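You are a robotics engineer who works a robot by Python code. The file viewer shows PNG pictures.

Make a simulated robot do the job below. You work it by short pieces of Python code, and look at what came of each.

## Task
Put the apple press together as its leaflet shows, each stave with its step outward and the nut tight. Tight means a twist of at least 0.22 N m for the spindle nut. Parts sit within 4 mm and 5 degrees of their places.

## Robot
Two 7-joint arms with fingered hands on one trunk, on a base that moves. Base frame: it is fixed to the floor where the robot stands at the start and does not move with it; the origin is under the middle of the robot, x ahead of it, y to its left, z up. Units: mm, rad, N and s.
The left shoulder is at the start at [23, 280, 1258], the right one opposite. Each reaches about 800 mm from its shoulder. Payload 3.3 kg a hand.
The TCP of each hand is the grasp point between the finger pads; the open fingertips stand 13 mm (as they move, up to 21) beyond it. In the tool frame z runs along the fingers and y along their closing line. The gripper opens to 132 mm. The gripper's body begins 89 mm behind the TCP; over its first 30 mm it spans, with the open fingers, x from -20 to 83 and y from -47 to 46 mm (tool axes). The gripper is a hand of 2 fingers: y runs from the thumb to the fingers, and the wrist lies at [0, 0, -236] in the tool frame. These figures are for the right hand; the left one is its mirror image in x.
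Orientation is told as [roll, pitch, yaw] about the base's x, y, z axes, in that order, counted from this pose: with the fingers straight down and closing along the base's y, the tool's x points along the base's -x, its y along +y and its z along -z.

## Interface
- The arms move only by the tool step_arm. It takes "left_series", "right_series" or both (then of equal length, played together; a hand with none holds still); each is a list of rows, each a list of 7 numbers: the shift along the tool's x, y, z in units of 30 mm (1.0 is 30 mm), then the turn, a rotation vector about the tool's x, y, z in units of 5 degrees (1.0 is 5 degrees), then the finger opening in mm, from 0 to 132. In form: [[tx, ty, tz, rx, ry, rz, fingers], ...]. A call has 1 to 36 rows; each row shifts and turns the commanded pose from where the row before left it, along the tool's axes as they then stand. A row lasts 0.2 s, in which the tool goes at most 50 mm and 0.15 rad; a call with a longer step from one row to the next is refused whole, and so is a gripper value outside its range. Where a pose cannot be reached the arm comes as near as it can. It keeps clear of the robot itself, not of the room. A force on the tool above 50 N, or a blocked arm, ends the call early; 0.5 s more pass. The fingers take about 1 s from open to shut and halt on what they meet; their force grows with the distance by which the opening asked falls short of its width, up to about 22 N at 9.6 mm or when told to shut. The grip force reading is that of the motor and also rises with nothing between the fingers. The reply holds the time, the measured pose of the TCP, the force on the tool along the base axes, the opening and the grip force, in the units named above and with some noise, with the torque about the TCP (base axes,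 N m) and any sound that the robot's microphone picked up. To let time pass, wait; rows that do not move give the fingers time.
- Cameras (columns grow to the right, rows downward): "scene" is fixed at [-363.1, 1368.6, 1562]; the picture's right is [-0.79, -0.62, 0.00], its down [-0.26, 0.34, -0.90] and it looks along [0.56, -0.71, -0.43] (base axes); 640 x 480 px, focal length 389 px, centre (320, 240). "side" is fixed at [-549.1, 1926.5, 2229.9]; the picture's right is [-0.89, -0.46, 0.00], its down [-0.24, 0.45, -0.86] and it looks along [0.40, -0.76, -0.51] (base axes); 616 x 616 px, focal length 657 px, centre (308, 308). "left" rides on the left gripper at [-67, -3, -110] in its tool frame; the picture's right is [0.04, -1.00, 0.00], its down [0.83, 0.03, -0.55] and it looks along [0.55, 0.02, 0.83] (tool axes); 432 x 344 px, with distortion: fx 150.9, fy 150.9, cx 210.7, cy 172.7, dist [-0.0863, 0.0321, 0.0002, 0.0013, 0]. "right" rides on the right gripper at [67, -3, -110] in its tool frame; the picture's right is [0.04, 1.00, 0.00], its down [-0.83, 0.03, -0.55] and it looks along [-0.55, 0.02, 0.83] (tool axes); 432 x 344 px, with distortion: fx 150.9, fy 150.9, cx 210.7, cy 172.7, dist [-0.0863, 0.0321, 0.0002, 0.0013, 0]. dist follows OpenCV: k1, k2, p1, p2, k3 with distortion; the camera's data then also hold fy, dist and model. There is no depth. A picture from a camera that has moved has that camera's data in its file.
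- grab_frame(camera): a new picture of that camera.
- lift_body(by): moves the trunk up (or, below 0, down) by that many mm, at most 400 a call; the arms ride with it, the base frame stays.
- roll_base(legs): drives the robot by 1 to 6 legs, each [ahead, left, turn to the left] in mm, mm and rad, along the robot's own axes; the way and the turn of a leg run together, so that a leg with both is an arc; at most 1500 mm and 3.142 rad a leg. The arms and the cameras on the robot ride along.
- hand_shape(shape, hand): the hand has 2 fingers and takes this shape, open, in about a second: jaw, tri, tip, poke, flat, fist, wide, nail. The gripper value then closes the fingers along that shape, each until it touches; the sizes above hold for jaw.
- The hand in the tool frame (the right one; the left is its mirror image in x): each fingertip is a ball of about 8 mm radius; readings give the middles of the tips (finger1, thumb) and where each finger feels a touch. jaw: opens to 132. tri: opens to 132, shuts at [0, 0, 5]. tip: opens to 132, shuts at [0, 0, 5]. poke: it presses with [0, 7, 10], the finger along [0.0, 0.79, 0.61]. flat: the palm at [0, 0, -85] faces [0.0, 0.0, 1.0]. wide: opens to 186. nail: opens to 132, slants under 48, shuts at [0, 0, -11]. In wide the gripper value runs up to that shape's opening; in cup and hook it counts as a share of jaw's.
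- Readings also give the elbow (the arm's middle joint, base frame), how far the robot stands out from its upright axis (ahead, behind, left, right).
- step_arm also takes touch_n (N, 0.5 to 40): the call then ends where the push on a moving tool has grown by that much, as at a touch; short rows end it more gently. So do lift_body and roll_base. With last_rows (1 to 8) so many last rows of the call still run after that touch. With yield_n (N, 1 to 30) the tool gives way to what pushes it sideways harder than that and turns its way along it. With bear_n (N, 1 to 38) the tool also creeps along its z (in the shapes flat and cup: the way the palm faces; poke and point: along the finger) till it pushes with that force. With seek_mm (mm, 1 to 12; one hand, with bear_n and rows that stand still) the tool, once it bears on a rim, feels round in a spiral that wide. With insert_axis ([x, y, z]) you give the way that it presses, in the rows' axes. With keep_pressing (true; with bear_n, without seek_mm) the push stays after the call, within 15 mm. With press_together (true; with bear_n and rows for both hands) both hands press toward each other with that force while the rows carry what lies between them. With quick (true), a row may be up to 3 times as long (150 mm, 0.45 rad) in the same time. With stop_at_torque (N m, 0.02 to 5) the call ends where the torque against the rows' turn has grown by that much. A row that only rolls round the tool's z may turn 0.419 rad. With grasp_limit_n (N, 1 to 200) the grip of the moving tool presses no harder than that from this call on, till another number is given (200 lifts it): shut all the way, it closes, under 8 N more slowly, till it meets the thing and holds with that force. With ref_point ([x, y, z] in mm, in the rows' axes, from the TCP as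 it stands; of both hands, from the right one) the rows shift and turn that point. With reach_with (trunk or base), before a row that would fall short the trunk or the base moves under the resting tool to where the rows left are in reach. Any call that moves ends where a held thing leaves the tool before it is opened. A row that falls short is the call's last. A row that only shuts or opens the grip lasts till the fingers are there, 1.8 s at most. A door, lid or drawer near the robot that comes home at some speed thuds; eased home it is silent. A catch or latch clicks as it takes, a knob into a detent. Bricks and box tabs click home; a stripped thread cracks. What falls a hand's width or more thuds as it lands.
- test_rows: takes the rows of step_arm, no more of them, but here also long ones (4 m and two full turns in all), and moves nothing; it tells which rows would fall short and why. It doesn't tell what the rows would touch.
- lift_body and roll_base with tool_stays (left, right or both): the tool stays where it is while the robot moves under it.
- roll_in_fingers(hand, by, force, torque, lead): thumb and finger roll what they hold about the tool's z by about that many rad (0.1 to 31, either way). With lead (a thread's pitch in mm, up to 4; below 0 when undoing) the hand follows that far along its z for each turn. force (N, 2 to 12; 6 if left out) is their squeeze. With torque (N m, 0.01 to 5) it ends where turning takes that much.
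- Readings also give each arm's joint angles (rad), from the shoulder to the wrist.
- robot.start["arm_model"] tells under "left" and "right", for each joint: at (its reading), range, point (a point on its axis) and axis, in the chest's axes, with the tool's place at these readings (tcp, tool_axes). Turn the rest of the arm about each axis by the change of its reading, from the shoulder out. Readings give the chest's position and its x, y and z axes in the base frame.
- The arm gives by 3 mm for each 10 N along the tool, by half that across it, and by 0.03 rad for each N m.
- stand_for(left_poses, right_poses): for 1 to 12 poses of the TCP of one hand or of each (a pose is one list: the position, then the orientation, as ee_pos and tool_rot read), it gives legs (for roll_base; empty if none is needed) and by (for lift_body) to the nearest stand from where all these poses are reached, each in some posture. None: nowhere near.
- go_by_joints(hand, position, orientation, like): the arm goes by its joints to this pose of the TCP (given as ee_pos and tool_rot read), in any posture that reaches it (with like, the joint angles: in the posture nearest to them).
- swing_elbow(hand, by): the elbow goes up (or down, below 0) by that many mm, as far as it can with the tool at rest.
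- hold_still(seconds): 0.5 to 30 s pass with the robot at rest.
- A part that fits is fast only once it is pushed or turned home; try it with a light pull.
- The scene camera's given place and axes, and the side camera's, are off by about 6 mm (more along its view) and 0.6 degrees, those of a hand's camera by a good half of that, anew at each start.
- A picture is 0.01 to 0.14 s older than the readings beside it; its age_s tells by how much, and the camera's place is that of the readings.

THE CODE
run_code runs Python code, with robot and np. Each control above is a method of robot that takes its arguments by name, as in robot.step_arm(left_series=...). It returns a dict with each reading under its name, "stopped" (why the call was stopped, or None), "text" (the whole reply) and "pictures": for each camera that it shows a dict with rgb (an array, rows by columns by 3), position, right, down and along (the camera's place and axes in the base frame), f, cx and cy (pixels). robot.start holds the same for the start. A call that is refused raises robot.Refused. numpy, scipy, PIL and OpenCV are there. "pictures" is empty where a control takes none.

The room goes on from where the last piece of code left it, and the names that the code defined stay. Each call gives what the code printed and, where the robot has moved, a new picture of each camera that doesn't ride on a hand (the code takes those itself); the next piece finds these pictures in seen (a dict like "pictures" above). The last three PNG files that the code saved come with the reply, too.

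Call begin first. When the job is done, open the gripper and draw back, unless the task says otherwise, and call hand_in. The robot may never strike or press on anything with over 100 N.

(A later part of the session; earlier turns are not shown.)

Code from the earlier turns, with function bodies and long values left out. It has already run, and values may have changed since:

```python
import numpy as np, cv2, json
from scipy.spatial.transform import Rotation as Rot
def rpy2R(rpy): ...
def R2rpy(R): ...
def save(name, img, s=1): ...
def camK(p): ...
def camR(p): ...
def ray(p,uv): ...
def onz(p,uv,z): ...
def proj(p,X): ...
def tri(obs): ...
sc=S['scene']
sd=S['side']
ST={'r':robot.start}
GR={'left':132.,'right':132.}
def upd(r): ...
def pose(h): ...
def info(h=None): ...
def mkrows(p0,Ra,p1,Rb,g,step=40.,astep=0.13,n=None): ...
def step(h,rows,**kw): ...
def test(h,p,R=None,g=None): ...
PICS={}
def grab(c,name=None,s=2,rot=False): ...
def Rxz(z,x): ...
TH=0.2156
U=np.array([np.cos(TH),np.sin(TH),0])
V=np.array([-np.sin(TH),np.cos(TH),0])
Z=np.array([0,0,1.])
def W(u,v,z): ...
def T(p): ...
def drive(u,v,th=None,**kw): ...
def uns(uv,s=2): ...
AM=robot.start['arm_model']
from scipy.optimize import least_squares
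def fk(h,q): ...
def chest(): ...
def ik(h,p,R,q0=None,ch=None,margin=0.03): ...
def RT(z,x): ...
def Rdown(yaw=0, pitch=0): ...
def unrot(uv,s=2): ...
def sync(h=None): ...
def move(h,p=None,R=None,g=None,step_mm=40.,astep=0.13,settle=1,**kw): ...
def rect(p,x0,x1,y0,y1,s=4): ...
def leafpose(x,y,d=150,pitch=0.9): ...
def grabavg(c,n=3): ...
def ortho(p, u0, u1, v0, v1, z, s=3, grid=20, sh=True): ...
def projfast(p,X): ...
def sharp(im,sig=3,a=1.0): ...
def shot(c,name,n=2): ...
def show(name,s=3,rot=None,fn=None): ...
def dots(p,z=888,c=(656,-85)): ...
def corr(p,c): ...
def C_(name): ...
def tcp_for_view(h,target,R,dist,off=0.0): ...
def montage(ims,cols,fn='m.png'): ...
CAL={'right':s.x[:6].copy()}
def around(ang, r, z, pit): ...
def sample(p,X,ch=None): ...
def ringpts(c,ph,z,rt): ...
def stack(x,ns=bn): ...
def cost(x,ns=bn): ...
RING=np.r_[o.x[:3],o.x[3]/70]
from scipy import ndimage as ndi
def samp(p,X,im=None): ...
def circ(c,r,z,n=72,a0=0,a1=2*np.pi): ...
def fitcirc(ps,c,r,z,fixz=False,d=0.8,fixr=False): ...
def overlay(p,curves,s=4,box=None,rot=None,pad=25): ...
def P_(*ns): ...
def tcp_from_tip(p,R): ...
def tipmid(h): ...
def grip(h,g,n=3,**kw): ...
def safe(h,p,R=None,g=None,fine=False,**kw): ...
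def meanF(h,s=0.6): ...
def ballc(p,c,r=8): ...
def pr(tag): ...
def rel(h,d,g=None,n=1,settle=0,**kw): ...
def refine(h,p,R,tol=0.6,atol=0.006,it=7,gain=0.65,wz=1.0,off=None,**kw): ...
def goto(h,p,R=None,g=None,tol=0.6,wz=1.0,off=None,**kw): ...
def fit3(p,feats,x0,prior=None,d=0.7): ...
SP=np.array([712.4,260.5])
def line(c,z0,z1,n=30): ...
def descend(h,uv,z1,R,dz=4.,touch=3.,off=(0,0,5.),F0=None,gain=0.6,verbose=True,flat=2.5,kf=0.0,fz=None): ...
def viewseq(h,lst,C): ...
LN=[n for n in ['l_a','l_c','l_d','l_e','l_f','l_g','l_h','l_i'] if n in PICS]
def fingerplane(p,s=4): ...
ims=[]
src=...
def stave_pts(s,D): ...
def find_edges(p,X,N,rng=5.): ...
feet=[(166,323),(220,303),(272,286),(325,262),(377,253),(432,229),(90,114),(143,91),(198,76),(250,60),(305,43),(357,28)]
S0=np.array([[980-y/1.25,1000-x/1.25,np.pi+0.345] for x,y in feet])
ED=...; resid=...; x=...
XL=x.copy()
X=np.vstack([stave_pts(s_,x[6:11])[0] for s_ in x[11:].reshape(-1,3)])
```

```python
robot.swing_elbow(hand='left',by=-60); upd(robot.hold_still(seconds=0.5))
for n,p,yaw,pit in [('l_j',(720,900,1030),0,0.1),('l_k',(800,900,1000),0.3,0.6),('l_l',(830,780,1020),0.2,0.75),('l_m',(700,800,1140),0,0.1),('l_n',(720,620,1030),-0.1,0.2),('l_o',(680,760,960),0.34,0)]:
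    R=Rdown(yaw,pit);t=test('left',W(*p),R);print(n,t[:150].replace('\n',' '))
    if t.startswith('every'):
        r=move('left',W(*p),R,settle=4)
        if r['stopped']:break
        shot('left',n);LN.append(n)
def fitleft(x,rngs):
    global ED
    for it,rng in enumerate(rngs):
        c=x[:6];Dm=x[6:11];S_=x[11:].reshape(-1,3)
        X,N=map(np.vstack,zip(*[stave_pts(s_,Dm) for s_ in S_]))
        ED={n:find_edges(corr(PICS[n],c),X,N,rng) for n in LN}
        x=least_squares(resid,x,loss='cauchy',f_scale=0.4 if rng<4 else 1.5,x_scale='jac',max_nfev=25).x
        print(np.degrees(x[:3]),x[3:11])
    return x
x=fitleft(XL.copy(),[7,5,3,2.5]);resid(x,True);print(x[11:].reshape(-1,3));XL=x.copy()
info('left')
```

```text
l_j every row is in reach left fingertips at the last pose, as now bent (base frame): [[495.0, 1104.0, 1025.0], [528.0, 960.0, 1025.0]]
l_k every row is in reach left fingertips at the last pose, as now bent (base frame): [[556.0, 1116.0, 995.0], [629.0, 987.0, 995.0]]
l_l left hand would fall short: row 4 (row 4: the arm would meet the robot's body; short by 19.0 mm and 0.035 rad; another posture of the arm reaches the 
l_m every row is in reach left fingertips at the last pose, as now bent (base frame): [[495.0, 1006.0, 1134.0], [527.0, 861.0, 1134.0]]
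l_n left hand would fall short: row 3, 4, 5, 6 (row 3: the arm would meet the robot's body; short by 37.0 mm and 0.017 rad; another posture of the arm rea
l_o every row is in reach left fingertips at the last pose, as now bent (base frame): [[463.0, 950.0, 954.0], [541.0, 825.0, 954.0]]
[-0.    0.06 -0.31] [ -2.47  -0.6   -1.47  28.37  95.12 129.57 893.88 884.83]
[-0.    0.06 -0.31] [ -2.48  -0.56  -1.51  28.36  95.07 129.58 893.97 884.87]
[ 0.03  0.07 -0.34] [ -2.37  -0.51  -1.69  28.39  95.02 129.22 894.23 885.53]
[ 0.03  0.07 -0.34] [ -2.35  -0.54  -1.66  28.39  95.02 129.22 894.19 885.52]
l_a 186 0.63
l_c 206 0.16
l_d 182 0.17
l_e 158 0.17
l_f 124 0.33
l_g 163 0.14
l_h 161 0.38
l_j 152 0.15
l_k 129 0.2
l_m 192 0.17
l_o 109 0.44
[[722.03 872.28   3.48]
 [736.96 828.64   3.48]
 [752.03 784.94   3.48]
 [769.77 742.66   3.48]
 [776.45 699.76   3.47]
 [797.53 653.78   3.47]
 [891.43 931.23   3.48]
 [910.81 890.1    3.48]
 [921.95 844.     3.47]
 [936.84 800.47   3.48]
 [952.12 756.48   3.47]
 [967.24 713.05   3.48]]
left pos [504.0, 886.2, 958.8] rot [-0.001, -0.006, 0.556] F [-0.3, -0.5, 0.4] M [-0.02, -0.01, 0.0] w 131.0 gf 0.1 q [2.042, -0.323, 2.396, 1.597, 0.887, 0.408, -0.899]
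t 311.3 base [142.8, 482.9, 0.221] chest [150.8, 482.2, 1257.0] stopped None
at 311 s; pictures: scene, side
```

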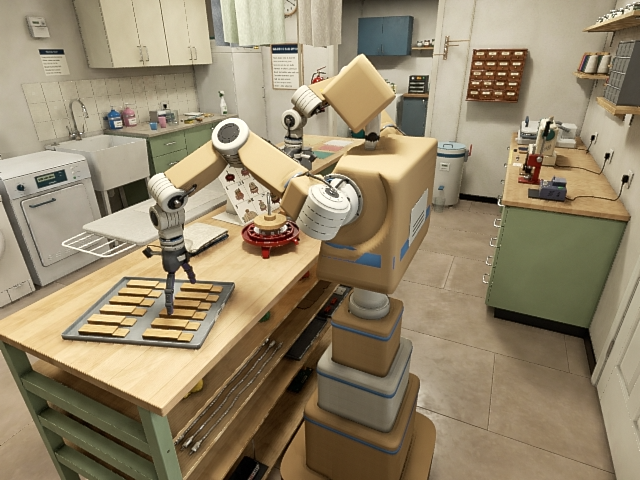

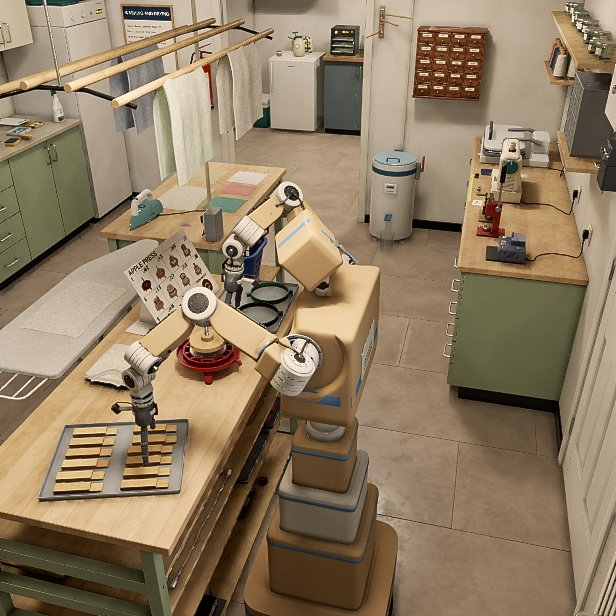

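```python
CAL['left']=XL[:6].copy();STV=XL[11:].reshape(-1,3).copy();STV[:,2]=STV[:,2]-np.pi
def stave_grasp(i,along=48,z=892.0,pit=0.6,side=0.0):
    u,v,th=STV[i];f=np.array([np.cos(th),np.sin(th)]);b=np.array([-f[1],f[0]])
    c=np.array([u,v])-f*along+b*side;R=Rdown(th,pit)
    return tcp_from_tip(W(c[0],c[1],z),R),R
def Rleft_hand(nang,pit=0.6):
    n=W(np.cos(nang),np.sin(nang),0)
    return Rxz(-np.sin(pit)*Z-np.cos(pit)*n,np.cos(pit)*Z-np.sin(pit)*n)
def chest_at(u,v,z=1257):
    Rc=Rot.from_euler('z',TH).as_matrix()@Rot.from_euler('y',0.0157).as_matrix();return W(u+7,v,z),Rc
ql=[2.0,0.9,2.0,1.6,0.8,0.0,-0.5]
for bv in (440,500):
  for cz in (1257,):
    ch=chest_at(265,bv,cz);print('base v',bv,cz)
    for i in (0,5,6,11):
        q,e=ik('left',*stave_grasp(i),q0=ql,ch=ch);print(' stave',i,q,round(e,1))
    for na in (1.57,2.1,2.6):
        q,e=ik('left',W(640,bv+30,1030),Rleft_hand(na),q0=ql,ch=ch);print(' hand',na,q,round(e,1))
        q,e=ik('right',W(640,bv+30,1100),Rdown(na-np.pi/2),ch=ch,q0=[2.2,0.4,-2.1,1.6,-1.1,0.3,1.5]);print('   right',q,round(e,1))
    for k in range(0,12,2):
        a=RING[3]+k*np.pi/6
        q,e=ik('right',W(SP[0]+71*np.cos(a),SP[1]+71*np.sin(a),1075),Rdown(a-np.pi/2),ch=ch,q0=[2.2,0.4,-2.1,1.6,-1.1,0.3,(1.5-(a-np.pi/2)+np.pi)%(2*np.pi)-np.pi]);print(' pocket',k,q,round(e,1))
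```

```text
base v 440 1257
 stave 0 [ 1.84 -0.23  2.45  2.11  0.57 -0.74 -1.29] 0.0
 stave 5 [ 1.85 -0.37  2.54  1.67  0.62 -0.32 -0.99] 116.1
 stave 6 [ 1.62 -0.08  2.2   1.2   0.6  -0.21 -0.86] 0.0
 stave 11 [ 1.55 -0.37  2.33  0.78  0.35  0.27 -0.48] 0.0
 hand 1.57 [ 1.91 -0.37  2.54  1.48  1.44 -0.08  0.59] 90.6
   right [ 2.29 -0.37 -2.09  1.18 -1.05  0.9   1.62] 4.0
 hand 2.1 [ 2.1  -0.37  2.54  1.99  1.44 -0.28  0.57] 96.1
   right [ 2.29 -0.37 -2.09  1.18 -1.05  0.9   1.09] 4.0
 hand 2.6 [ 2.26 -0.37  2.54  2.43  1.44 -0.48  0.59] 133.6
   right [ 2.29 -0.37 -2.09  1.18 -1.04  0.9   0.59] 4.0
 pocket 0 [ 2.31  0.03 -2.54  1.44 -0.67  0.72 -2.97] 65.7
 pocket 2 [ 2.15 -0.17 -2.51  0.99 -0.92  1.    1.93] 0.0
 pocket 4 [ 2.18  0.03 -2.1   1.4  -1.18  0.67  1.  ] 0.0
 pocket 6 [ 2.23  0.28 -2.03  1.79 -1.19  0.55  0.07] 0.0
 pocket 8 [ 2.25  0.41 -2.15  1.73 -1.21  0.56 -1.21] 0.0
 pocket 10 [ 2.2   0.23 -2.36  1.3  -1.13  0.74 -2.5 ] 0.0
base v 500 1257
 stave 0 [ 1.88 -0.37  2.54  2.16  0.49 -0.75 -1.14] 14.4
 stave 5 [ 1.39 -0.37  1.82  0.06  1.06  0.59  0.48] 109.5
 stave 6 [ 1.66 -0.24  2.26  1.33  0.52 -0.21 -0.8 ] 0.0
 stave 11 [ 1.5  -0.37  2.54  0.55  0.15  0.5  -0.59] 6.2
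 hand 1.57 [ 1.91 -0.37  2.54  1.48  1.44 -0.08  0.59] 90.6
   right [ 2.29 -0.37 -2.09  1.18 -1.05  0.9   1.62] 4.0
 hand 2.1 [ 2.1  -0.37  2.54  1.99  1.44 -0.28  0.57] 96.1
   right [ 2.29 -0.37 -2.09  1.18 -1.05  0.9   1.09] 4.0
 hand 2.6 [ 2.26 -0.37  2.54  2.43  1.44 -0.48  0.59] 133.6
   right [ 2.29 -0.37 -2.09  1.18 -1.04  0.9   0.59] 4.0
 pocket 0 [ 2.35  0.14 -2.54  1.58 -0.72  0.61 -2.97] 91.6
 pocket 2 [ 2.16 -0.   -2.46  1.1  -1.01  0.9   1.79] 0.0
 pocket 4 [ 2.2   0.2  -2.12  1.53 -1.19  0.62  0.93] 0.0
 pocket 6 [ 2.27  0.45 -2.1   1.86 -1.2   0.53 -0.05] 0.0
 pocket 8 [ 2.3   0.55 -2.23  1.74 -1.23  0.54 -1.36] 0.0
 pocket 10 [ 2.22  0.34 -2.44  1.31 -1.13  0.73 -2.63] 0.0
at 311 s; pictures: none, as the robot has not moved
```

```python
def ik_all(h,p,R,ch=None,n=30):
    lo=np.array(AM[h]['range'])[:,0];hi=np.array(AM[h]['range'])[:,1];sol=[]
    c,Rc=chest() if ch is None else ch
    for i in range(n):
        q,e=ik(h,p,R,q0=lo+(hi-lo)*np.random.rand(7),ch=ch)
        if e<0.5: sol.append((round(float(min((q-lo).min(),(hi-q).min())),2),q,fk(h,q)[2][3]))
    return sorted(sol,key=lambda s:-s[0])
ch=chest_at(265,460)
for s_ in ik_all('left',*stave_grasp(5),ch=ch,n=16): print(s_)
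print()
for s_ in ik_all('left',W(640,480,1030),Rleft_hand(2.1),ch=ch,n=16): print(s_)
```

```text
(0.32, array([ 0.55,  0.24, -0.84,  1.75,  0.1 , -1.68,  2.59]), array([ 182.04,  328.69, -233.8 ]))
(0.32, array([ 0.6 ,  0.26, -0.99,  1.74,  0.49, -1.69,  2.35]), array([ 191.61,  331.69, -226.05]))
(0.32, array([ 0.54,  0.24, -0.83,  1.75,  0.07, -1.68,  2.62]), array([ 181.41,  328.11, -234.37]))
(0.32, array([ 0.59,  0.26, -0.97,  1.74,  0.44, -1.69,  2.38]), array([ 190.36,  331.67, -227.01]))
(0.29, array([ 0.53,  0.23, -0.77,  1.75, -0.08, -1.68,  2.71]), array([ 179.  ,  324.95, -236.69]))
(0.06, array([ 1.86, -0.09, -2.5 ,  1.69, -0.88, -0.35, -1.04]), array([298.34, 234.22,  62.41]))
(0.05, array([ 1.86, -0.1 , -2.52,  1.69, -0.87, -0.35, -1.04]), array([297.7 , 232.05,  63.74]))
(0.05, array([ 0.5 ,  0.18, -0.63,  1.74, -0.46, -1.69,  2.95]), array([ 176.55,  313.39, -240.33]))
(0.03, array([ 0.54, -0.03, -0.3 ,  1.58, -1.44, -1.79, -2.7 ]), array([ 189.65,  262.18, -233.2 ]))
(0.03, array([ 1.43,  0.22, -1.76,  1.58, -1.44, -0.74, -1.41]), array([302.51, 313.87, -43.16]))

(0.25, array([ 0.89,  0.58, -0.91,  2.26, -1.07, -0.59,  0.05]), array([ 226.28,  419.48, -144.23]))
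(0.24, array([ 1.06,  0.66, -1.15,  2.27, -0.88, -0.58,  0.07]), array([ 236.15,  435.95, -108.26]))
(0.23, array([ 1.49,  0.7 , -1.74,  2.28, -0.46, -0.55,  0.14]), array([255.69, 443.78, -20.8 ]))
(0.23, array([ 1.6 ,  0.68, -1.88,  2.28, -0.35, -0.55,  0.16]), array([259.64, 439.44,   0.79]))
(0.23, array([ 1.73,  0.63, -2.06,  2.28, -0.22, -0.54,  0.18]), array([264.11, 430.07,  28.59]))
(0.05, array([ 0.69,  0.38, -0.56,  2.25, -1.42, -0.64,  0.01]), array([ 209.42,  373.2 , -196.03]))
at 311 s; pictures: none, as the robot has not moved
```

```python
print('towel',T(tri([(sd,(190,183)),(sc,(245,46))])[0]))
safe('left',W(660,830,1150),Rdown(0,0.1))
drive(90,440)
safe('left',W(540,830,1180),Rdown(0,0.3))
p,R=W(640,800,1150),Rdown(0.0,0.8)
q,e=ik('left',p,R,q0=[1.4,0.6,-1.6,1.8,-0.5,-0.5,-1.0]);print(q,e)
try:
    r=upd(robot.go_by_joints(hand='left',position=p.tolist(),orientation=R2rpy(R).tolist(),like=q.tolist()));print(r['text'][:300])
except robot.Refused as ex: print('refused',ex)
info()
```

```text
towel [ 667.1   383.79 1586.12]
SHORT [-0.71  5.91  1.6 ] 0.002
base uv [ 84.54 439.8 ] 0.215 None
SHORT [-0.59  1.66  3.9 ] 0.004
[ 2.03  0.96 -1.73  1.79 -1.16 -0.29 -2.36] 0.009155980746976416
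refused it found no way there; nothing moved
left pos [349.0, 927.8, 1183.9] rot [0.003, -0.303, 0.215] F [-0.6, -0.6, -1.2] M [0.01, 0.01, -0.01] w 131.0 gf 0.0 q [2.505, -0.236, 2.121, 1.642, 1.136, 0.569, -1.368]
right pos [376.8, 365.5, 1131.1] rot [-0.002, -0.104, 0.206] F [0.1, 0.2, 0.1] M [0.03, 0.03, -0.02] w 73.9 gf 0.0 q [2.412, 0.325, -1.948, 1.941, -1.203, 0.586, 1.602]
t 316.3 base [-11.3, 447.7, 0.215] chest [-3.8, 448.0, 1257.3] stopped None
at 316 s; pictures: scene, side
```

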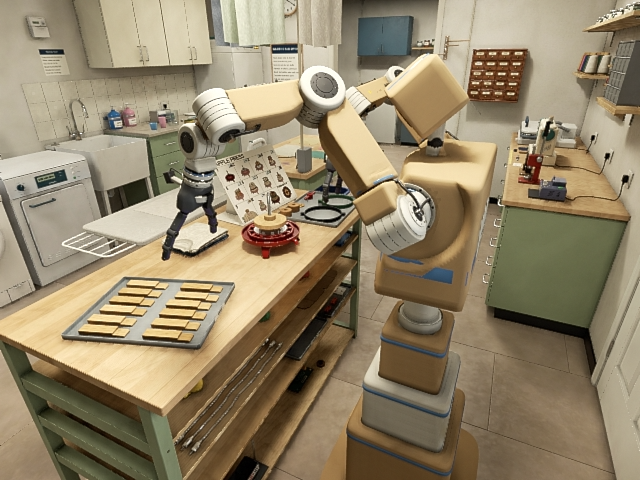

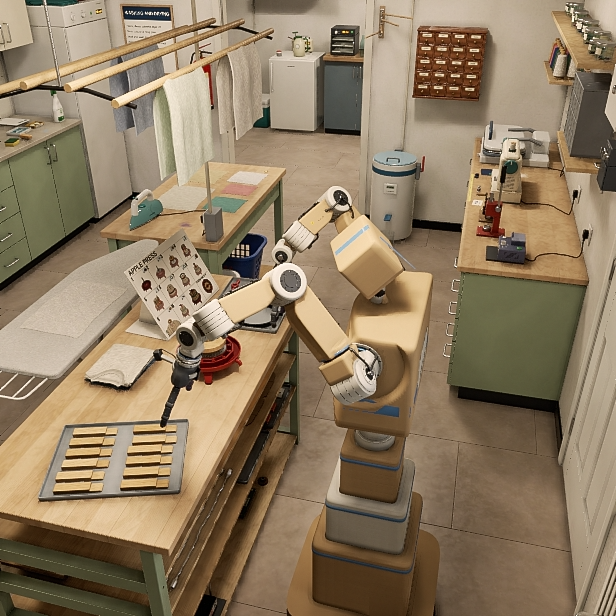

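```python
def fkw(h,q):
    c,Rc=chest();a,B,pts=fk(h,q);U_,_,V_=np.linalg.svd(Rc@B);return c+Rc@a,U_@V_,[c+Rc@x for x in pts]
WP=[np.array(ST['r']['left_joint angles']),np.array([2.05,0.05,2.1,1.0,0.65,0.4,-1.3]),np.array([1.65,0.25,2.0,0.4,0.2,0.2,-1.3]),np.array([1.45,0.25,0.2,0.4,0,0,-1.3]),np.array([1.65,0.45,-1.6,0.5,-0.2,-0.1,-1.3]),np.array([1.9,0.8,-1.7,1.6,-0.9,-0.3,-1.5])]
for a,b in zip(WP[:-1],WP[1:]):
    for t in (0.5,1):
        p,R,pts=fkw('left',a+(b-a)*t);print(T(p),'elbow',T(pts[3]),'z',T(R[:,2]))
```

```text
[ 612.68  927.26 1160.93] elbow [ 341.79  713.41 1434.17] z [ 0.37  0.24 -0.9 ]
[ 677.53 1016.21 1138.1 ] elbow [ 373.01  755.29 1376.01] z [ 0.45  0.44 -0.78]
[ 736.29 1071.09 1145.19] elbow [ 385.51  784.75 1320.81] z [ 0.57  0.58 -0.58]
[ 785.81 1084.8  1150.22] elbow [ 383.91  813.46 1265.18] z [ 0.7   0.61 -0.36]
[ 790.55 1106.29 1308.79] elbow [ 384.13  812.98 1262.25] z [0.73 0.67 0.1 ]
[ 861.24  944.27 1354.67] elbow [ 389.91  793.98 1248.8 ] z [0.92 0.3  0.26]
[ 882.54  827.45 1374.8 ] elbow [ 388.32  799.13 1270.95] z [0.98 0.01 0.2 ]
[ 884.26  845.9  1243.25] elbow [ 381.93  817.56 1276.09] z [ 0.99  0.06 -0.14]
[ 822.07  755.35 1205.59] elbow [ 356.45  863.84 1304.61] z [ 0.91 -0.13 -0.39]
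[ 705.57  722.85 1155.96] elbow [ 321.06  905.67 1324.7 ] z [ 0.78 -0.15 -0.61]
at 316 s; pictures: none, as the robot has not moved
```

```python
def gojoints(h,q):
    p,R,_=fkw(h,q)
    r=upd(robot.go_by_joints(hand=h,position=p.tolist(),orientation=R2rpy(R).tolist(),like=list(map(float,q))))
    print(T(pose(h)[0]),r[h+'_joint angles'],r['stopped']);return r
try:
    for q in WP[1:]:
        r=gojoints('left',q)
        if r['stopped']:break
except robot.Refused as ex: print('refused',ex)
```

```text
[ 677.44 1016.92 1137.  ] [2.047, 0.026, 2.035, 1.025, 0.716, 0.368, -1.258] None
[ 787.85 1085.89 1149.9 ] [1.672, 0.197, 1.913, 0.508, 0.248, 0.134, -1.234] None
[ 863.72  947.15 1352.5 ] [1.41, 0.236, 0.243, 0.506, -0.009, -0.065, -1.333] None
[ 889.54  848.13 1238.7 ] [1.614, 0.466, -1.461, 0.534, -0.218, -0.143, -1.415] None
[ 706.48  723.71 1158.9 ] [1.878, 0.805, -1.634, 1.614, -0.951, -0.318, -1.499] None
at 328 s; pictures: scene, side
```

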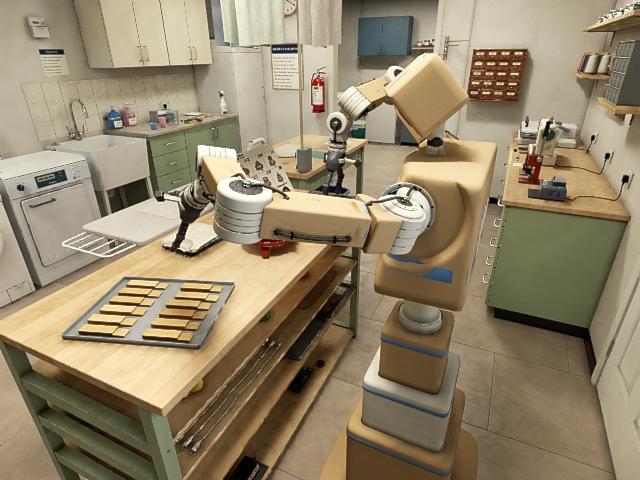

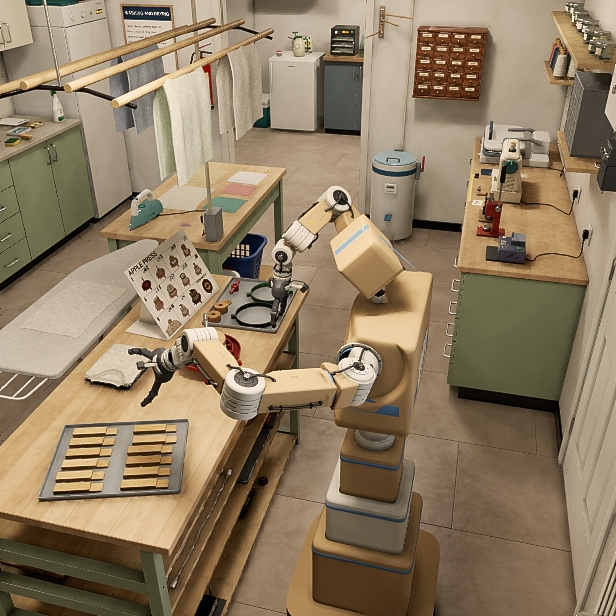

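```python
safe('left',W(560,800,1100),Rdown(0.2,0.4),g=20)
drive(255,440)
RP=Rdown(0.335,0.6)
def probe(h,u,v,z0,z1,R,touch=1.5):
    safe(h,tcp_from_tip(W(u,v,z0),R),R,fine=True)
    p,Ra=pose(h);n=int(np.ceil((z0-z1)/1.5))
    r=upd(robot.step_arm(**{h+'_series':mkrows(p,Ra,p-Z*(z0-z1),Ra,GR[h],n=n)},touch_n=touch))
    F=meanF(h);p,Ra=pose(h);r2=ST['r']
    print('probe',[T(p+Ra@np.array(t)) for t in r2[h+'_fingertips']],'F',F,'touch',r2.get(h+'_touch'),bool(r['stopped']))
    rel(h,(0,0,15),n=2)
f=np.array([np.cos(0.335),np.sin(0.335)])
c=STV[1,:2]+f*24
safe('left',tcp_from_tip(W(c[0],c[1],950),RP),RP,g=4)
probe('left',c[0],c[1],905,884,RP)
c=STV[1,:2]-f*48
rel('left',(0,0,15))
probe('left',c[0],c[1],915,895,RP)
info('left')
```

```text
SHORT [-0.74  1.72 -3.7 ] 0.004
base uv [259.31 436.63] 0.212 None
SHORT [-2.29 -0.31  3.47] 0.004
probe [array([755.61, 846.97, 895.68]), array([761.88, 825.75, 895.54])] F [-0.04  0.06  0.19] touch None True
probe [array([688.6 , 823.35, 908.15]), array([694.86, 802.13, 908.04])] F [-0.16  0.15  0.19] touch None True
left pos [497.6, 940.4, 928.1] rot [0.001, -0.597, 0.548] F [0.0, 0.0, -0.8] M [-0.01, 0.0, -0.03] w 4.8 gf 0.1 q [1.777, 0.913, -2.157, 2.147, -1.096, -0.728, -1.651]
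t 352.1 base [159.6, 482.0, 0.212] chest [165.4, 485.3, 1258.9] stopped None
at 352 s; pictures: scene, side
```

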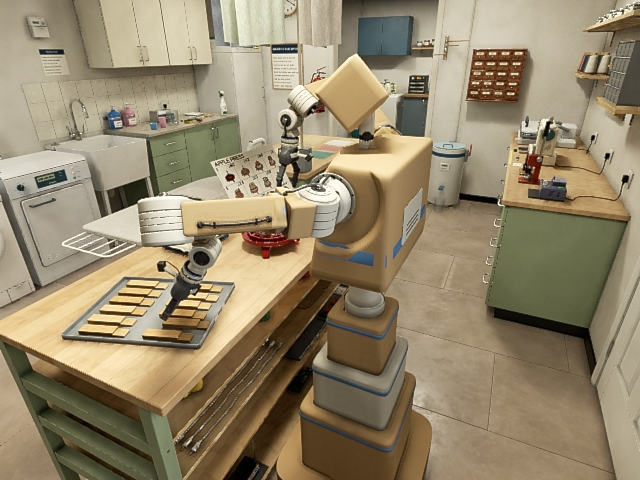

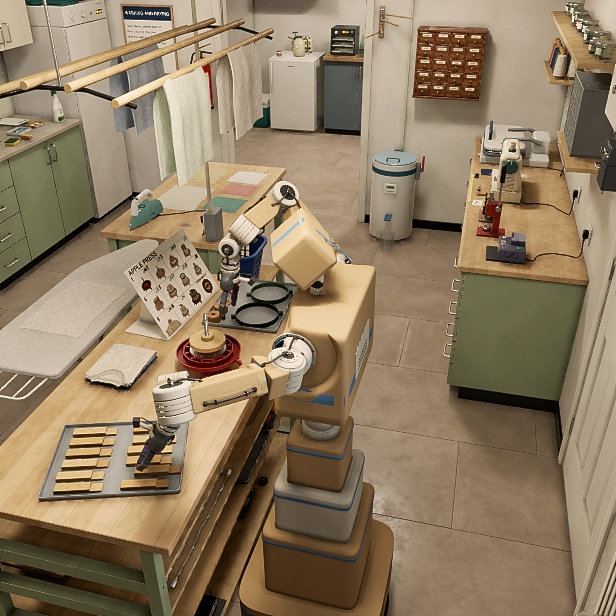

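```python
c=STV[1,:2]+f*24
for pit in (0.0,0.3):
    R=Rdown(0.335,pit)
    safe('left',tcp_from_tip(W(c[0],c[1],930),R),R,g=26)
    probe('left',c[0],c[1],903,884,R,touch=2.5)
p,R=stave_grasp(1,z=925,pit=0.3)
safe('left',p+Z*10,R,g=31);goto('left',p,R)
shot('left','k1')
q=C_('k1');Dm=XL[6:11]
X=np.vstack([stave_pts([s_[0],s_[1],s_[2]+np.pi],Dm)[0] for s_ in STV[:4]])
p,R=pose('left');tips=[p+R@np.array(t) for t in ST['r']['left_fingertips']]
save('m.png',overlay(q,[X]+[ballc(q,t) for t in tips],3,box=[0,0,432,280]))
```

```text
probe [array([751.87, 854.79, 893.42]), array([766.3 , 813.55, 893.18])] F [0.13 0.25 0.46] touch None True
probe [array([752.58, 854.41, 894.47]), array([765.55, 814.45, 895.94])] F [0.15 0.08 0.27] touch [None, [4.5, -23.7, 14.1]] True
at 379 s; pictures: scene, side, m.png
```

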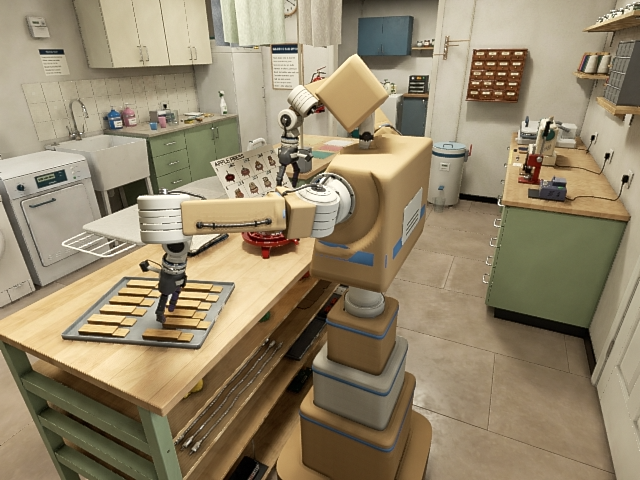

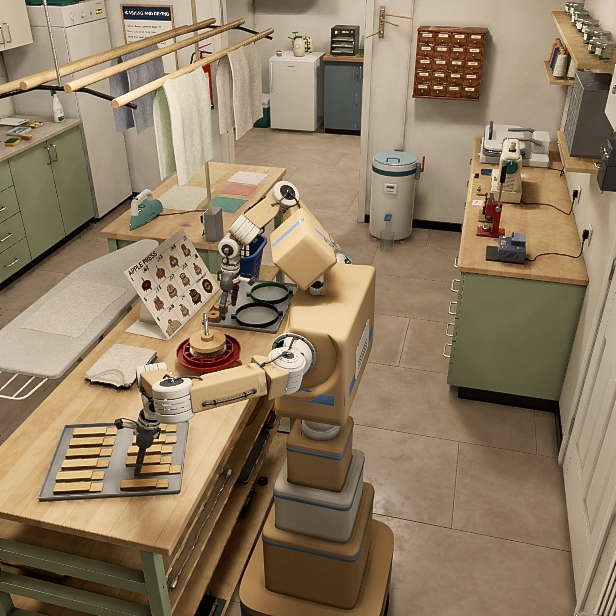

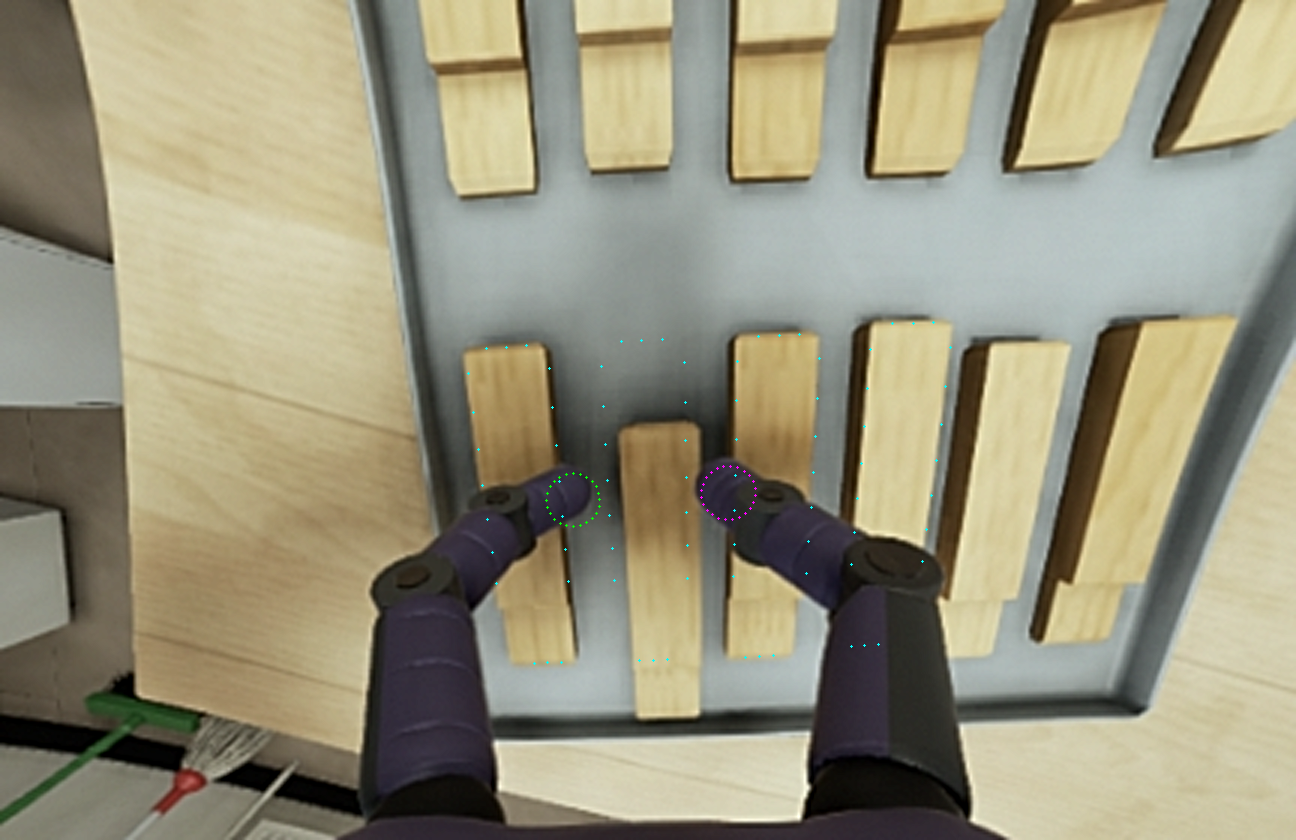

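```python
resid0=resid
def resid(x,det=False): return np.r_[resid0(x,det),(x[9]-896.3)*8]
x=fitleft(XL.copy(),[3,2.5]);resid(x,True);XL=x.copy();CAL['left']=x[:6].copy();Dm=x[6:11].copy()
STV=XL[11:].reshape(-1,3).copy();STV[:,2]-=np.pi
src=r'''
def fit_stave(ps,s0,rngs=(6,3,2.5),search=0):
    """s0 = (u, v, theta) with theta the direction from top to foot"""
    ps=ps if isinstance(ps,list) else [ps]
    ps=[dict(p,mask=False) for p in ps]
    s=np.array(s0,float)+[0,0,np.pi]
    if search:
        best=None;ims=[]
        for p in ps:
            im=p['rgb'].astype(np.float32);ims.append(cv2.GaussianBlur(2*im[...,0]-im[...,2],(0,0),0.8))
        f=np.array([np.cos(s[2]),np.sin(s[2]),0]);b=np.array([-f[1],f[0],0])
        for da in np.arange(-search,search+.1,2):
            for db in np.arange(-search,search+.1,2):
                for dt in np.arange(-0.15,0.16,0.03):
                    s1=s+f*da+b*db+[0,0,dt];X,N=stave_pts(s1,Dm);sc_=0
                    for p,im in zip(ps,ims):
                        a=projfast(p,X-2*N);o=projfast(p,X+2*N)
                        sc_+=np.clip(ndi.map_coordinates(im,[a[:,1],a[:,0]],order=1)-ndi.map_coordinates(im,[o[:,1],o[:,0]],order=1),-60,80).sum()
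                    if best is None or sc_>best[0]: best=(sc_,s1)
        s=best[1];rngs=(3,2.5)
    for rng in rngs:
        X,N=stave_pts(s,Dm);E=[find_edges(p,X,N,rng) for p in ps]
        fun=lambda y:np.concatenate([((projfast(p,stave_pts(y,Dm)[0])-e)*nn).sum(1)[ok] for p,(e,nn,ok) in zip(ps,E)]+[(y-s)*[0.02,0.02,1]])
        o=least_squares(fun,s,loss='cauchy',f_scale=0.5 if rng<4 else 2,x_scale=[1,1,0.01]);s=o.x
    return s-[0,0,np.pi],int((np.abs(o.fun[:-3])<1).sum())
def fb(th): return np.array([np.cos(th),np.sin(th)]),np.array([-np.sin(th),np.cos(th)])
def show_staves(name,ids,fn='m.png',s=3):
    X=np.vstack([stave_pts(STV[i]+[0,0,np.pi],Dm)[0] for i in ids]);im=overlay(C_(name),[X],s,box=[0,0,432,280])
    if fn: save(fn,im)
    return im
'''
open('lib13.py','w').write(src); exec(src)
f,b=fb(0.335)
STV[1,:2]+=-f*26-b*5
for i in range(6):
    s_,n=fit_stave(C_('k1'),STV[i]);print(i,s_,n,'d',s_-STV[i],'lat',s_[:2]@b);STV[i]=s_
q=C_('k1');p,R=pose('left');tips=[p+R@np.array(t) for t in ST['r']['left_fingertips']]
X=np.vstack([stave_pts(s_+[0,0,np.pi],Dm)[0] for s_ in STV[:6]])
save('m.png',overlay(q,[X]+[ballc(q,t) for t in tips],4,box=[120,80,432,270]))
```

```text
[ 0.03  0.07 -0.33] [ -2.36  -0.5   -1.71  28.39  95.02 129.22 894.26 885.6 ]
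[ 0.02  0.07 -0.33] [ -2.35  -0.49  -1.71  28.39  95.02 129.2  894.28 885.61]
l_a 186 0.63
l_c 206 0.16
l_d 182 0.18
l_e 158 0.16
l_f 124 0.32
l_g 163 0.14
l_h 161 0.38
l_j 152 0.15
l_k 129 0.2
l_m 192 0.17
l_o 109 0.44
0 [721.62 873.28   0.33] 16 d [-0.39  1.01 -0.  ] lat 587.4894502848492
1 [712.13 815.     0.35] 16 d [-1.91 -0.37  0.01] lat 535.5696815168374
2 [752.23 785.84   0.33] 12 d [ 0.21  0.91 -0.  ] lat 494.8482239889488
3 [770.3  743.22   0.34] 14 d [0.54 0.55 0.  ] lat 448.65612365658495
4 [777.03 700.32   0.34] 13 d [0.59 0.55 0.01] lat 405.92073980641084
5 [797.95 653.83   0.34] 20 d [0.42 0.03 0.01] lat 355.1450970863915
at 379 s; pictures: m.png
```

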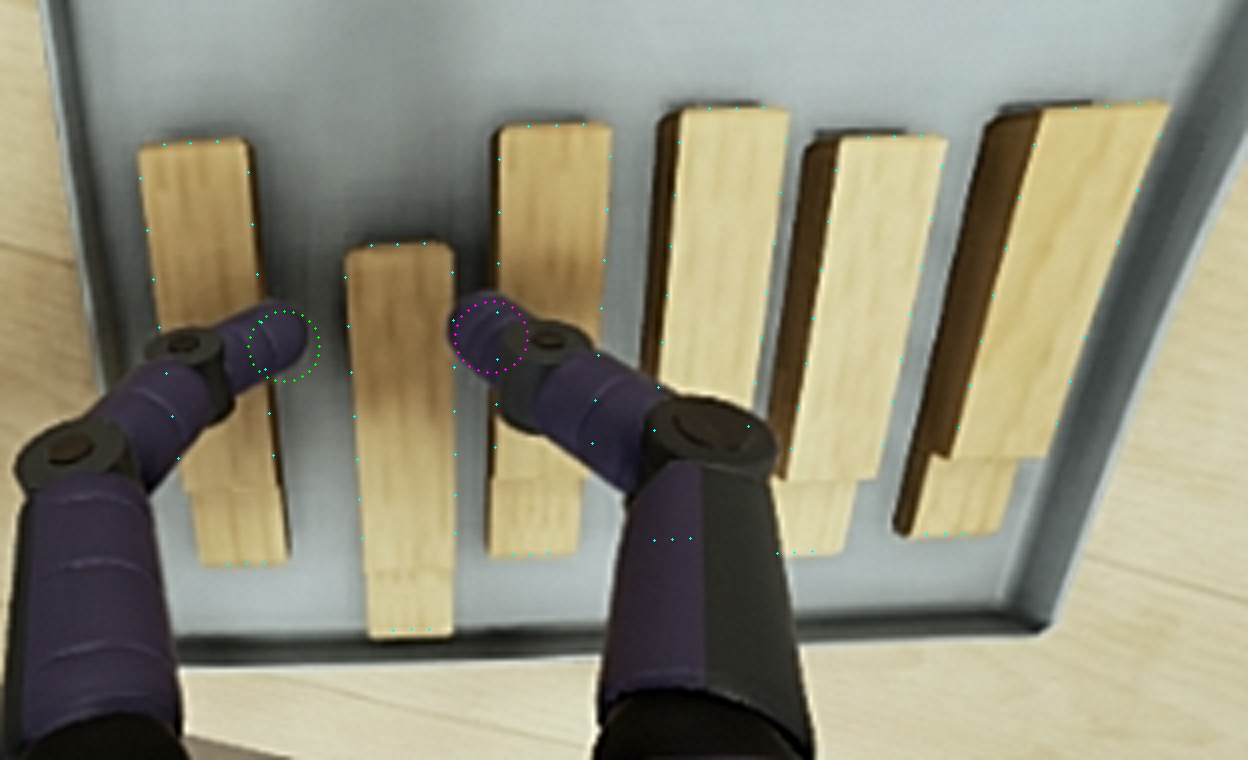

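```python
src=r'''
def stave_grasp(i,along=48,z=894.0,pit=0.3,side=0.0):
    u,v,th=STV[i];f,b=fb(th)
    c=np.array([u,v])-f*along+b*side;R=Rdown(th,pit)
    return tcp_from_tip(W(c[0],c[1],z),R),R
def drag(i,da,db,pit=0.3,along=58):
    h='left';p,R=stave_grasp(i,along,935,pit)
    if T(tipmid(h))[2]<930: rel(h,(0,0,932-T(tipmid(h))[2]),n=2,settle=1)
    if GR[h]!=1: grip(h,1,n=2)
    safe(h,p,R,settle=2);move(h,p-Z*19,R,step_mm=10,settle=2);refine(h,p-Z*19,R,tol=1.5,it=3,atol=0.02)
    p0,Ra=pose(h)
    r=upd(robot.step_arm(left_series=mkrows(p0,Ra,p0-Z*15,Ra,1,n=8),touch_n=1.5))
    z=T(tipmid(h))[2]
    if not r['stopped']: raise RuntimeError('no touch %.1f'%z)
    f,b=fb(STV[i,2]);d=f*da+b*db;p0,Ra=pose(h)
    n=max(3,int(np.linalg.norm(d)/3))
    r=upd(robot.step_arm(left_series=[[0,0,0,0,0,0,1]]*4+mkrows(p0,Ra,p0+W(d[0],d[1],0),Ra,1,n=n)+[[0,0,0,0,0,0,1]],bear_n=2.5))
    print('drag',i,'touch z %.1f'%z,'moved',T(pose(h)[0]-p0),'F',T(r['left_contact_force']),r['stopped'])
    rel(h,(0,0,8),n=3);rel(h,(0,0,24),n=2,settle=1)
    STV[i,:2]+=d
def look_staves(ids,i0,name='k',pit=0.3,g=36,search=8,z=945):
    p,R=stave_grasp(i0,48,z,pit);safe('left',p,R,g=g,settle=4);shot('left',name)
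    for i in ids:
        s_,n=fit_stave(C_(name),STV[i],search=search if i==i0 or len(ids)<4 else 0);d=s_-STV[i]
        print('stave',i,s_,'n',n,'d',d,'lat %.1f'%(s_[:2]@fb(0.335)[1]))
        if n>=9: STV[i]=s_
'''
open('lib14.py','w').write(src); exec(src)
drag(2,0,-13)
drag(0,0,5)
look_staves([0,1,2],1)
show_staves('k',[0,1,2])
```

```text
left width 0.3 gf 21.9 F [0.0, 0.3, 0.2] tips [[0.0, 7.2, 5.4], [0.2, -4.5, 3.9]] []
drag 2 touch z 908.1 moved [  5.94 -12.15  -0.6 ] F [0.4  0.42 1.5 ] None
drag 0 touch z 908.0 moved [-1.61  1.99  0.1 ] F [-0.17 -1.7   2.2 ] None
stave 0 [721.11 873.47   0.33] n 18 d [ 1.13 -4.54 -0.01] lat 587.8
stave 1 [711.25 812.23   0.34] n 17 d [-0.88 -2.77 -0.01] lat 533.2
stave 2 [754.56 775.95   0.34] n 18 d [-1.94  2.39  0.01] lat 484.7
at 400 s; pictures: scene, side, m.png
```

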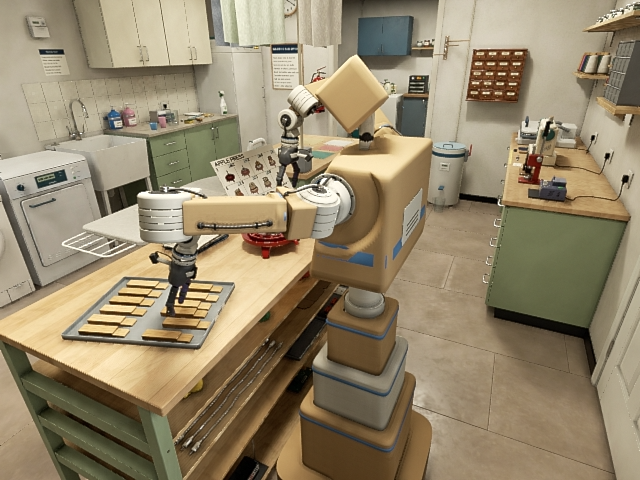

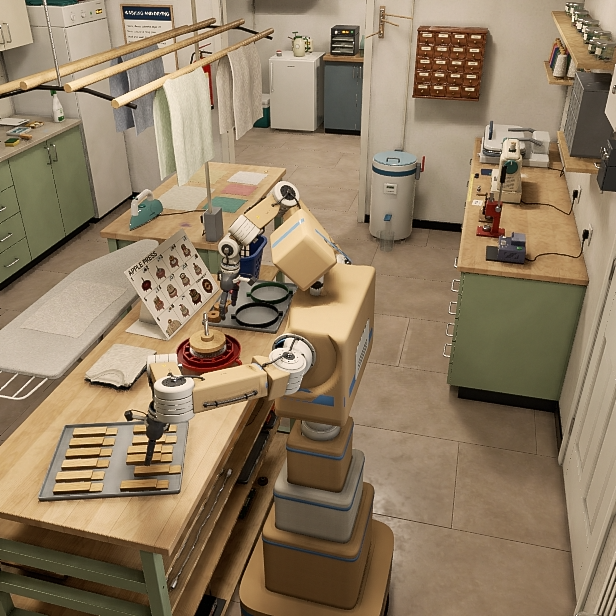

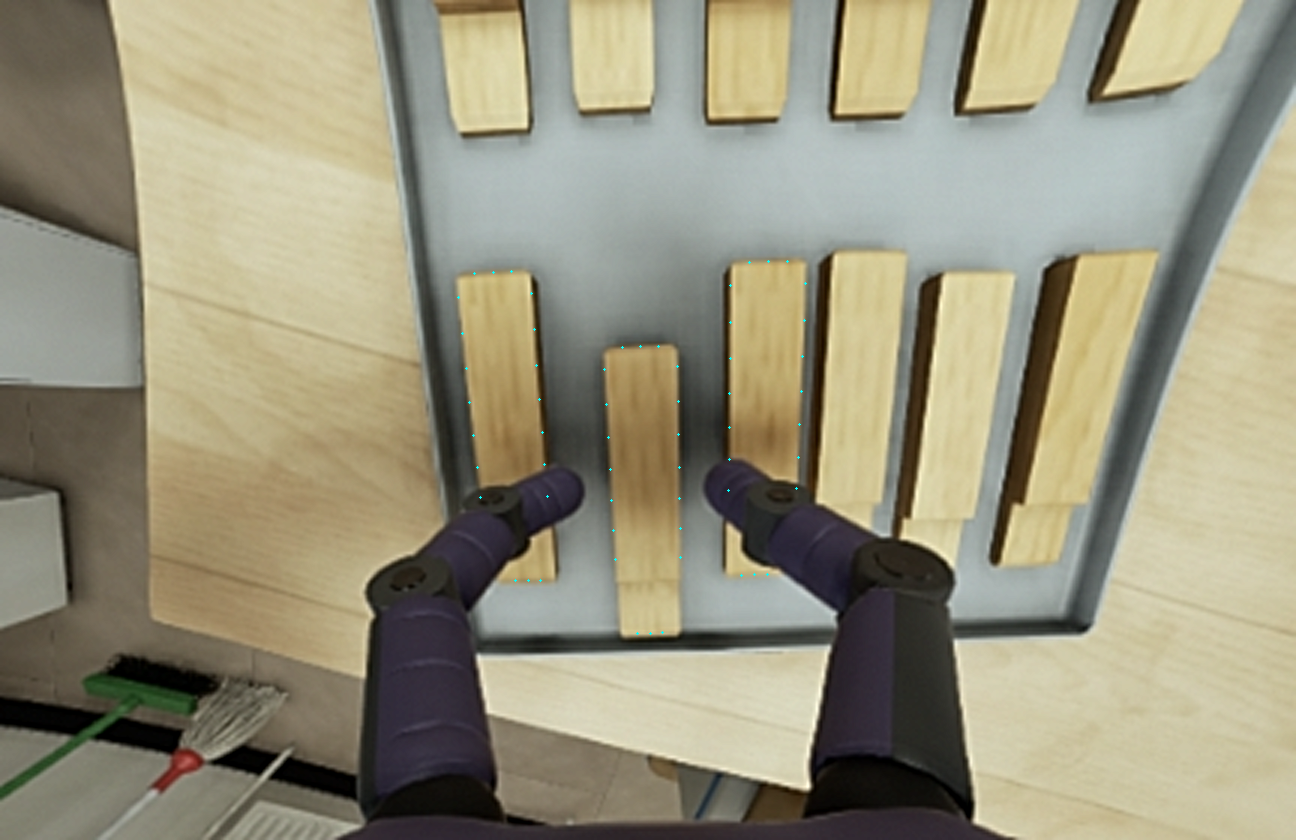

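```python
p,R=stave_grasp(1,48,912,0.3,side=0.8)
grip('left',33,n=2)
goto('left',p,R,tol=0.8,wz=0.3,step_mm=12);print(T(tipmid('left')),T(p+R@[0,0,5]))
p0,Ra=pose('left')
r=upd(robot.step_arm(left_series=mkrows(p0,Ra,p0-Z*(T(tipmid('left'))[2]-890),Ra,33,n=12),touch_n=2))
print(T(tipmid('left')),r['stopped'],r.get('left_touch'),r['left_fingertips'],r['left_contact_force'])
shot('left','k2');show('k2')
```

```text
left width 32.0 gf 0.0 F [0.0, 0.7, 0.3] tips [[0.0, 23.3, 5.4], [0.2, -24.7, 5.1]] []
[665.84 796.8  910.93] [665.71 797.05 912.  ]
[665.44 797.29 894.53] stopped in row 12 (left hand): the force on the tool changed by as much as was asked; the commanded pose now lies on the row's line, as far along as the tool got [None, [5.0, -28.6, 14.4]] [[0.2, 24.5, 4.6], [0.2, -24.7, 5.1]] [0.0, 0.7, 0.2]
at 405 s; pictures: scene, side, k2.png
```

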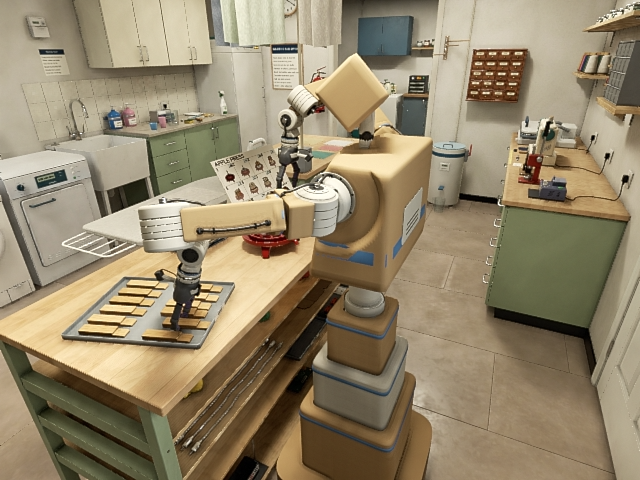

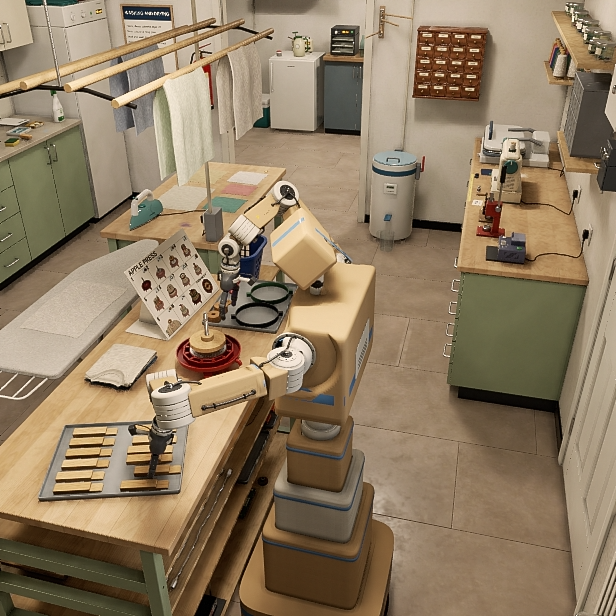

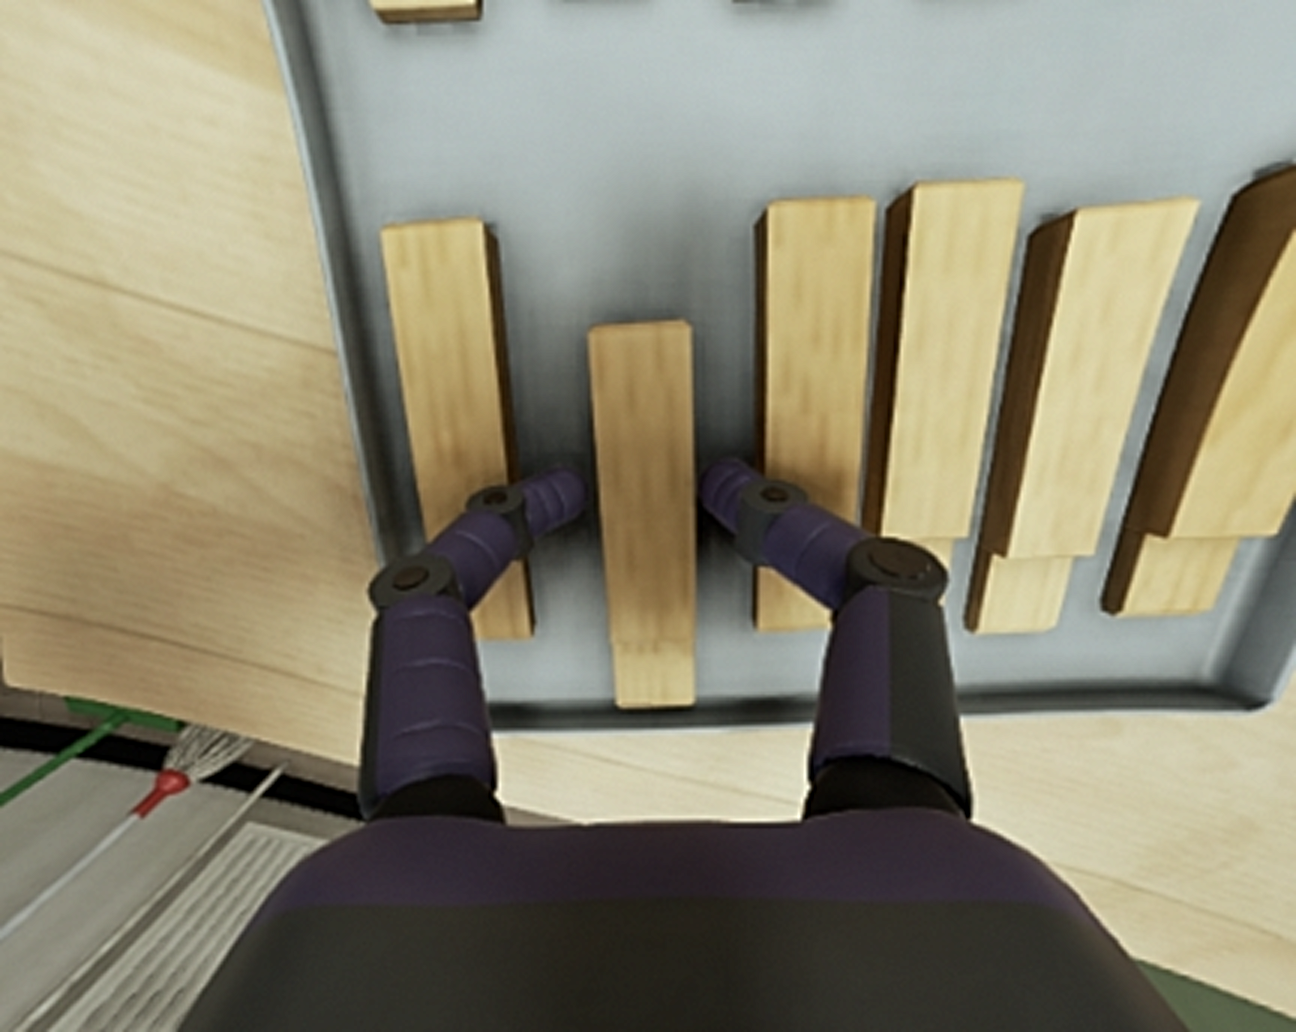

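```python
r=step('left',[[0,0,0,0,0,0,g] for g in (29,25,21,17,13,13)],grasp_limit_n=12)
print(r['left_width'],r['left_gripper_force'],r.get('left_touch'),r['left_fingertips'],r['left_contact_force'],T(tipmid('left')))
shot('left','k3')
if r['left_gripper_force']>5:
    rel('left',(0,0,12),n=4);rel('left',(0,0,30),n=3,settle=3);r=ST['r']
    print(r['left_width'],r['left_gripper_force'],r.get('left_touch'),r['left_fingertips'],meanF('left'))
shot('left','k4')
montage([cv2.resize(PICS[n]['rgb'][60:270,130:300],None,fx=4,fy=4,interpolation=cv2.INTER_CUBIC) for n in ['k3','k4']],2)
```

```text
26.8 11.6 [[0.2, 14.4, 4.1], [0.0, -13.7, 3.5]] [[0.2, 18.8, 4.7], [-0.1, -20.1, 3.3]] [-0.1, -0.1, -0.4] [665.51 797.18 894.33]
26.8 11.3 [[-0.4, 13.8, 3.4], [-0.2, -13.0, 4.5]] [[0.2, 18.8, 4.7], [-0.1, -20.1, 3.3]] [ 0.1  -0.01 -0.52]
at 409 s; pictures: scene, side, m.png
```

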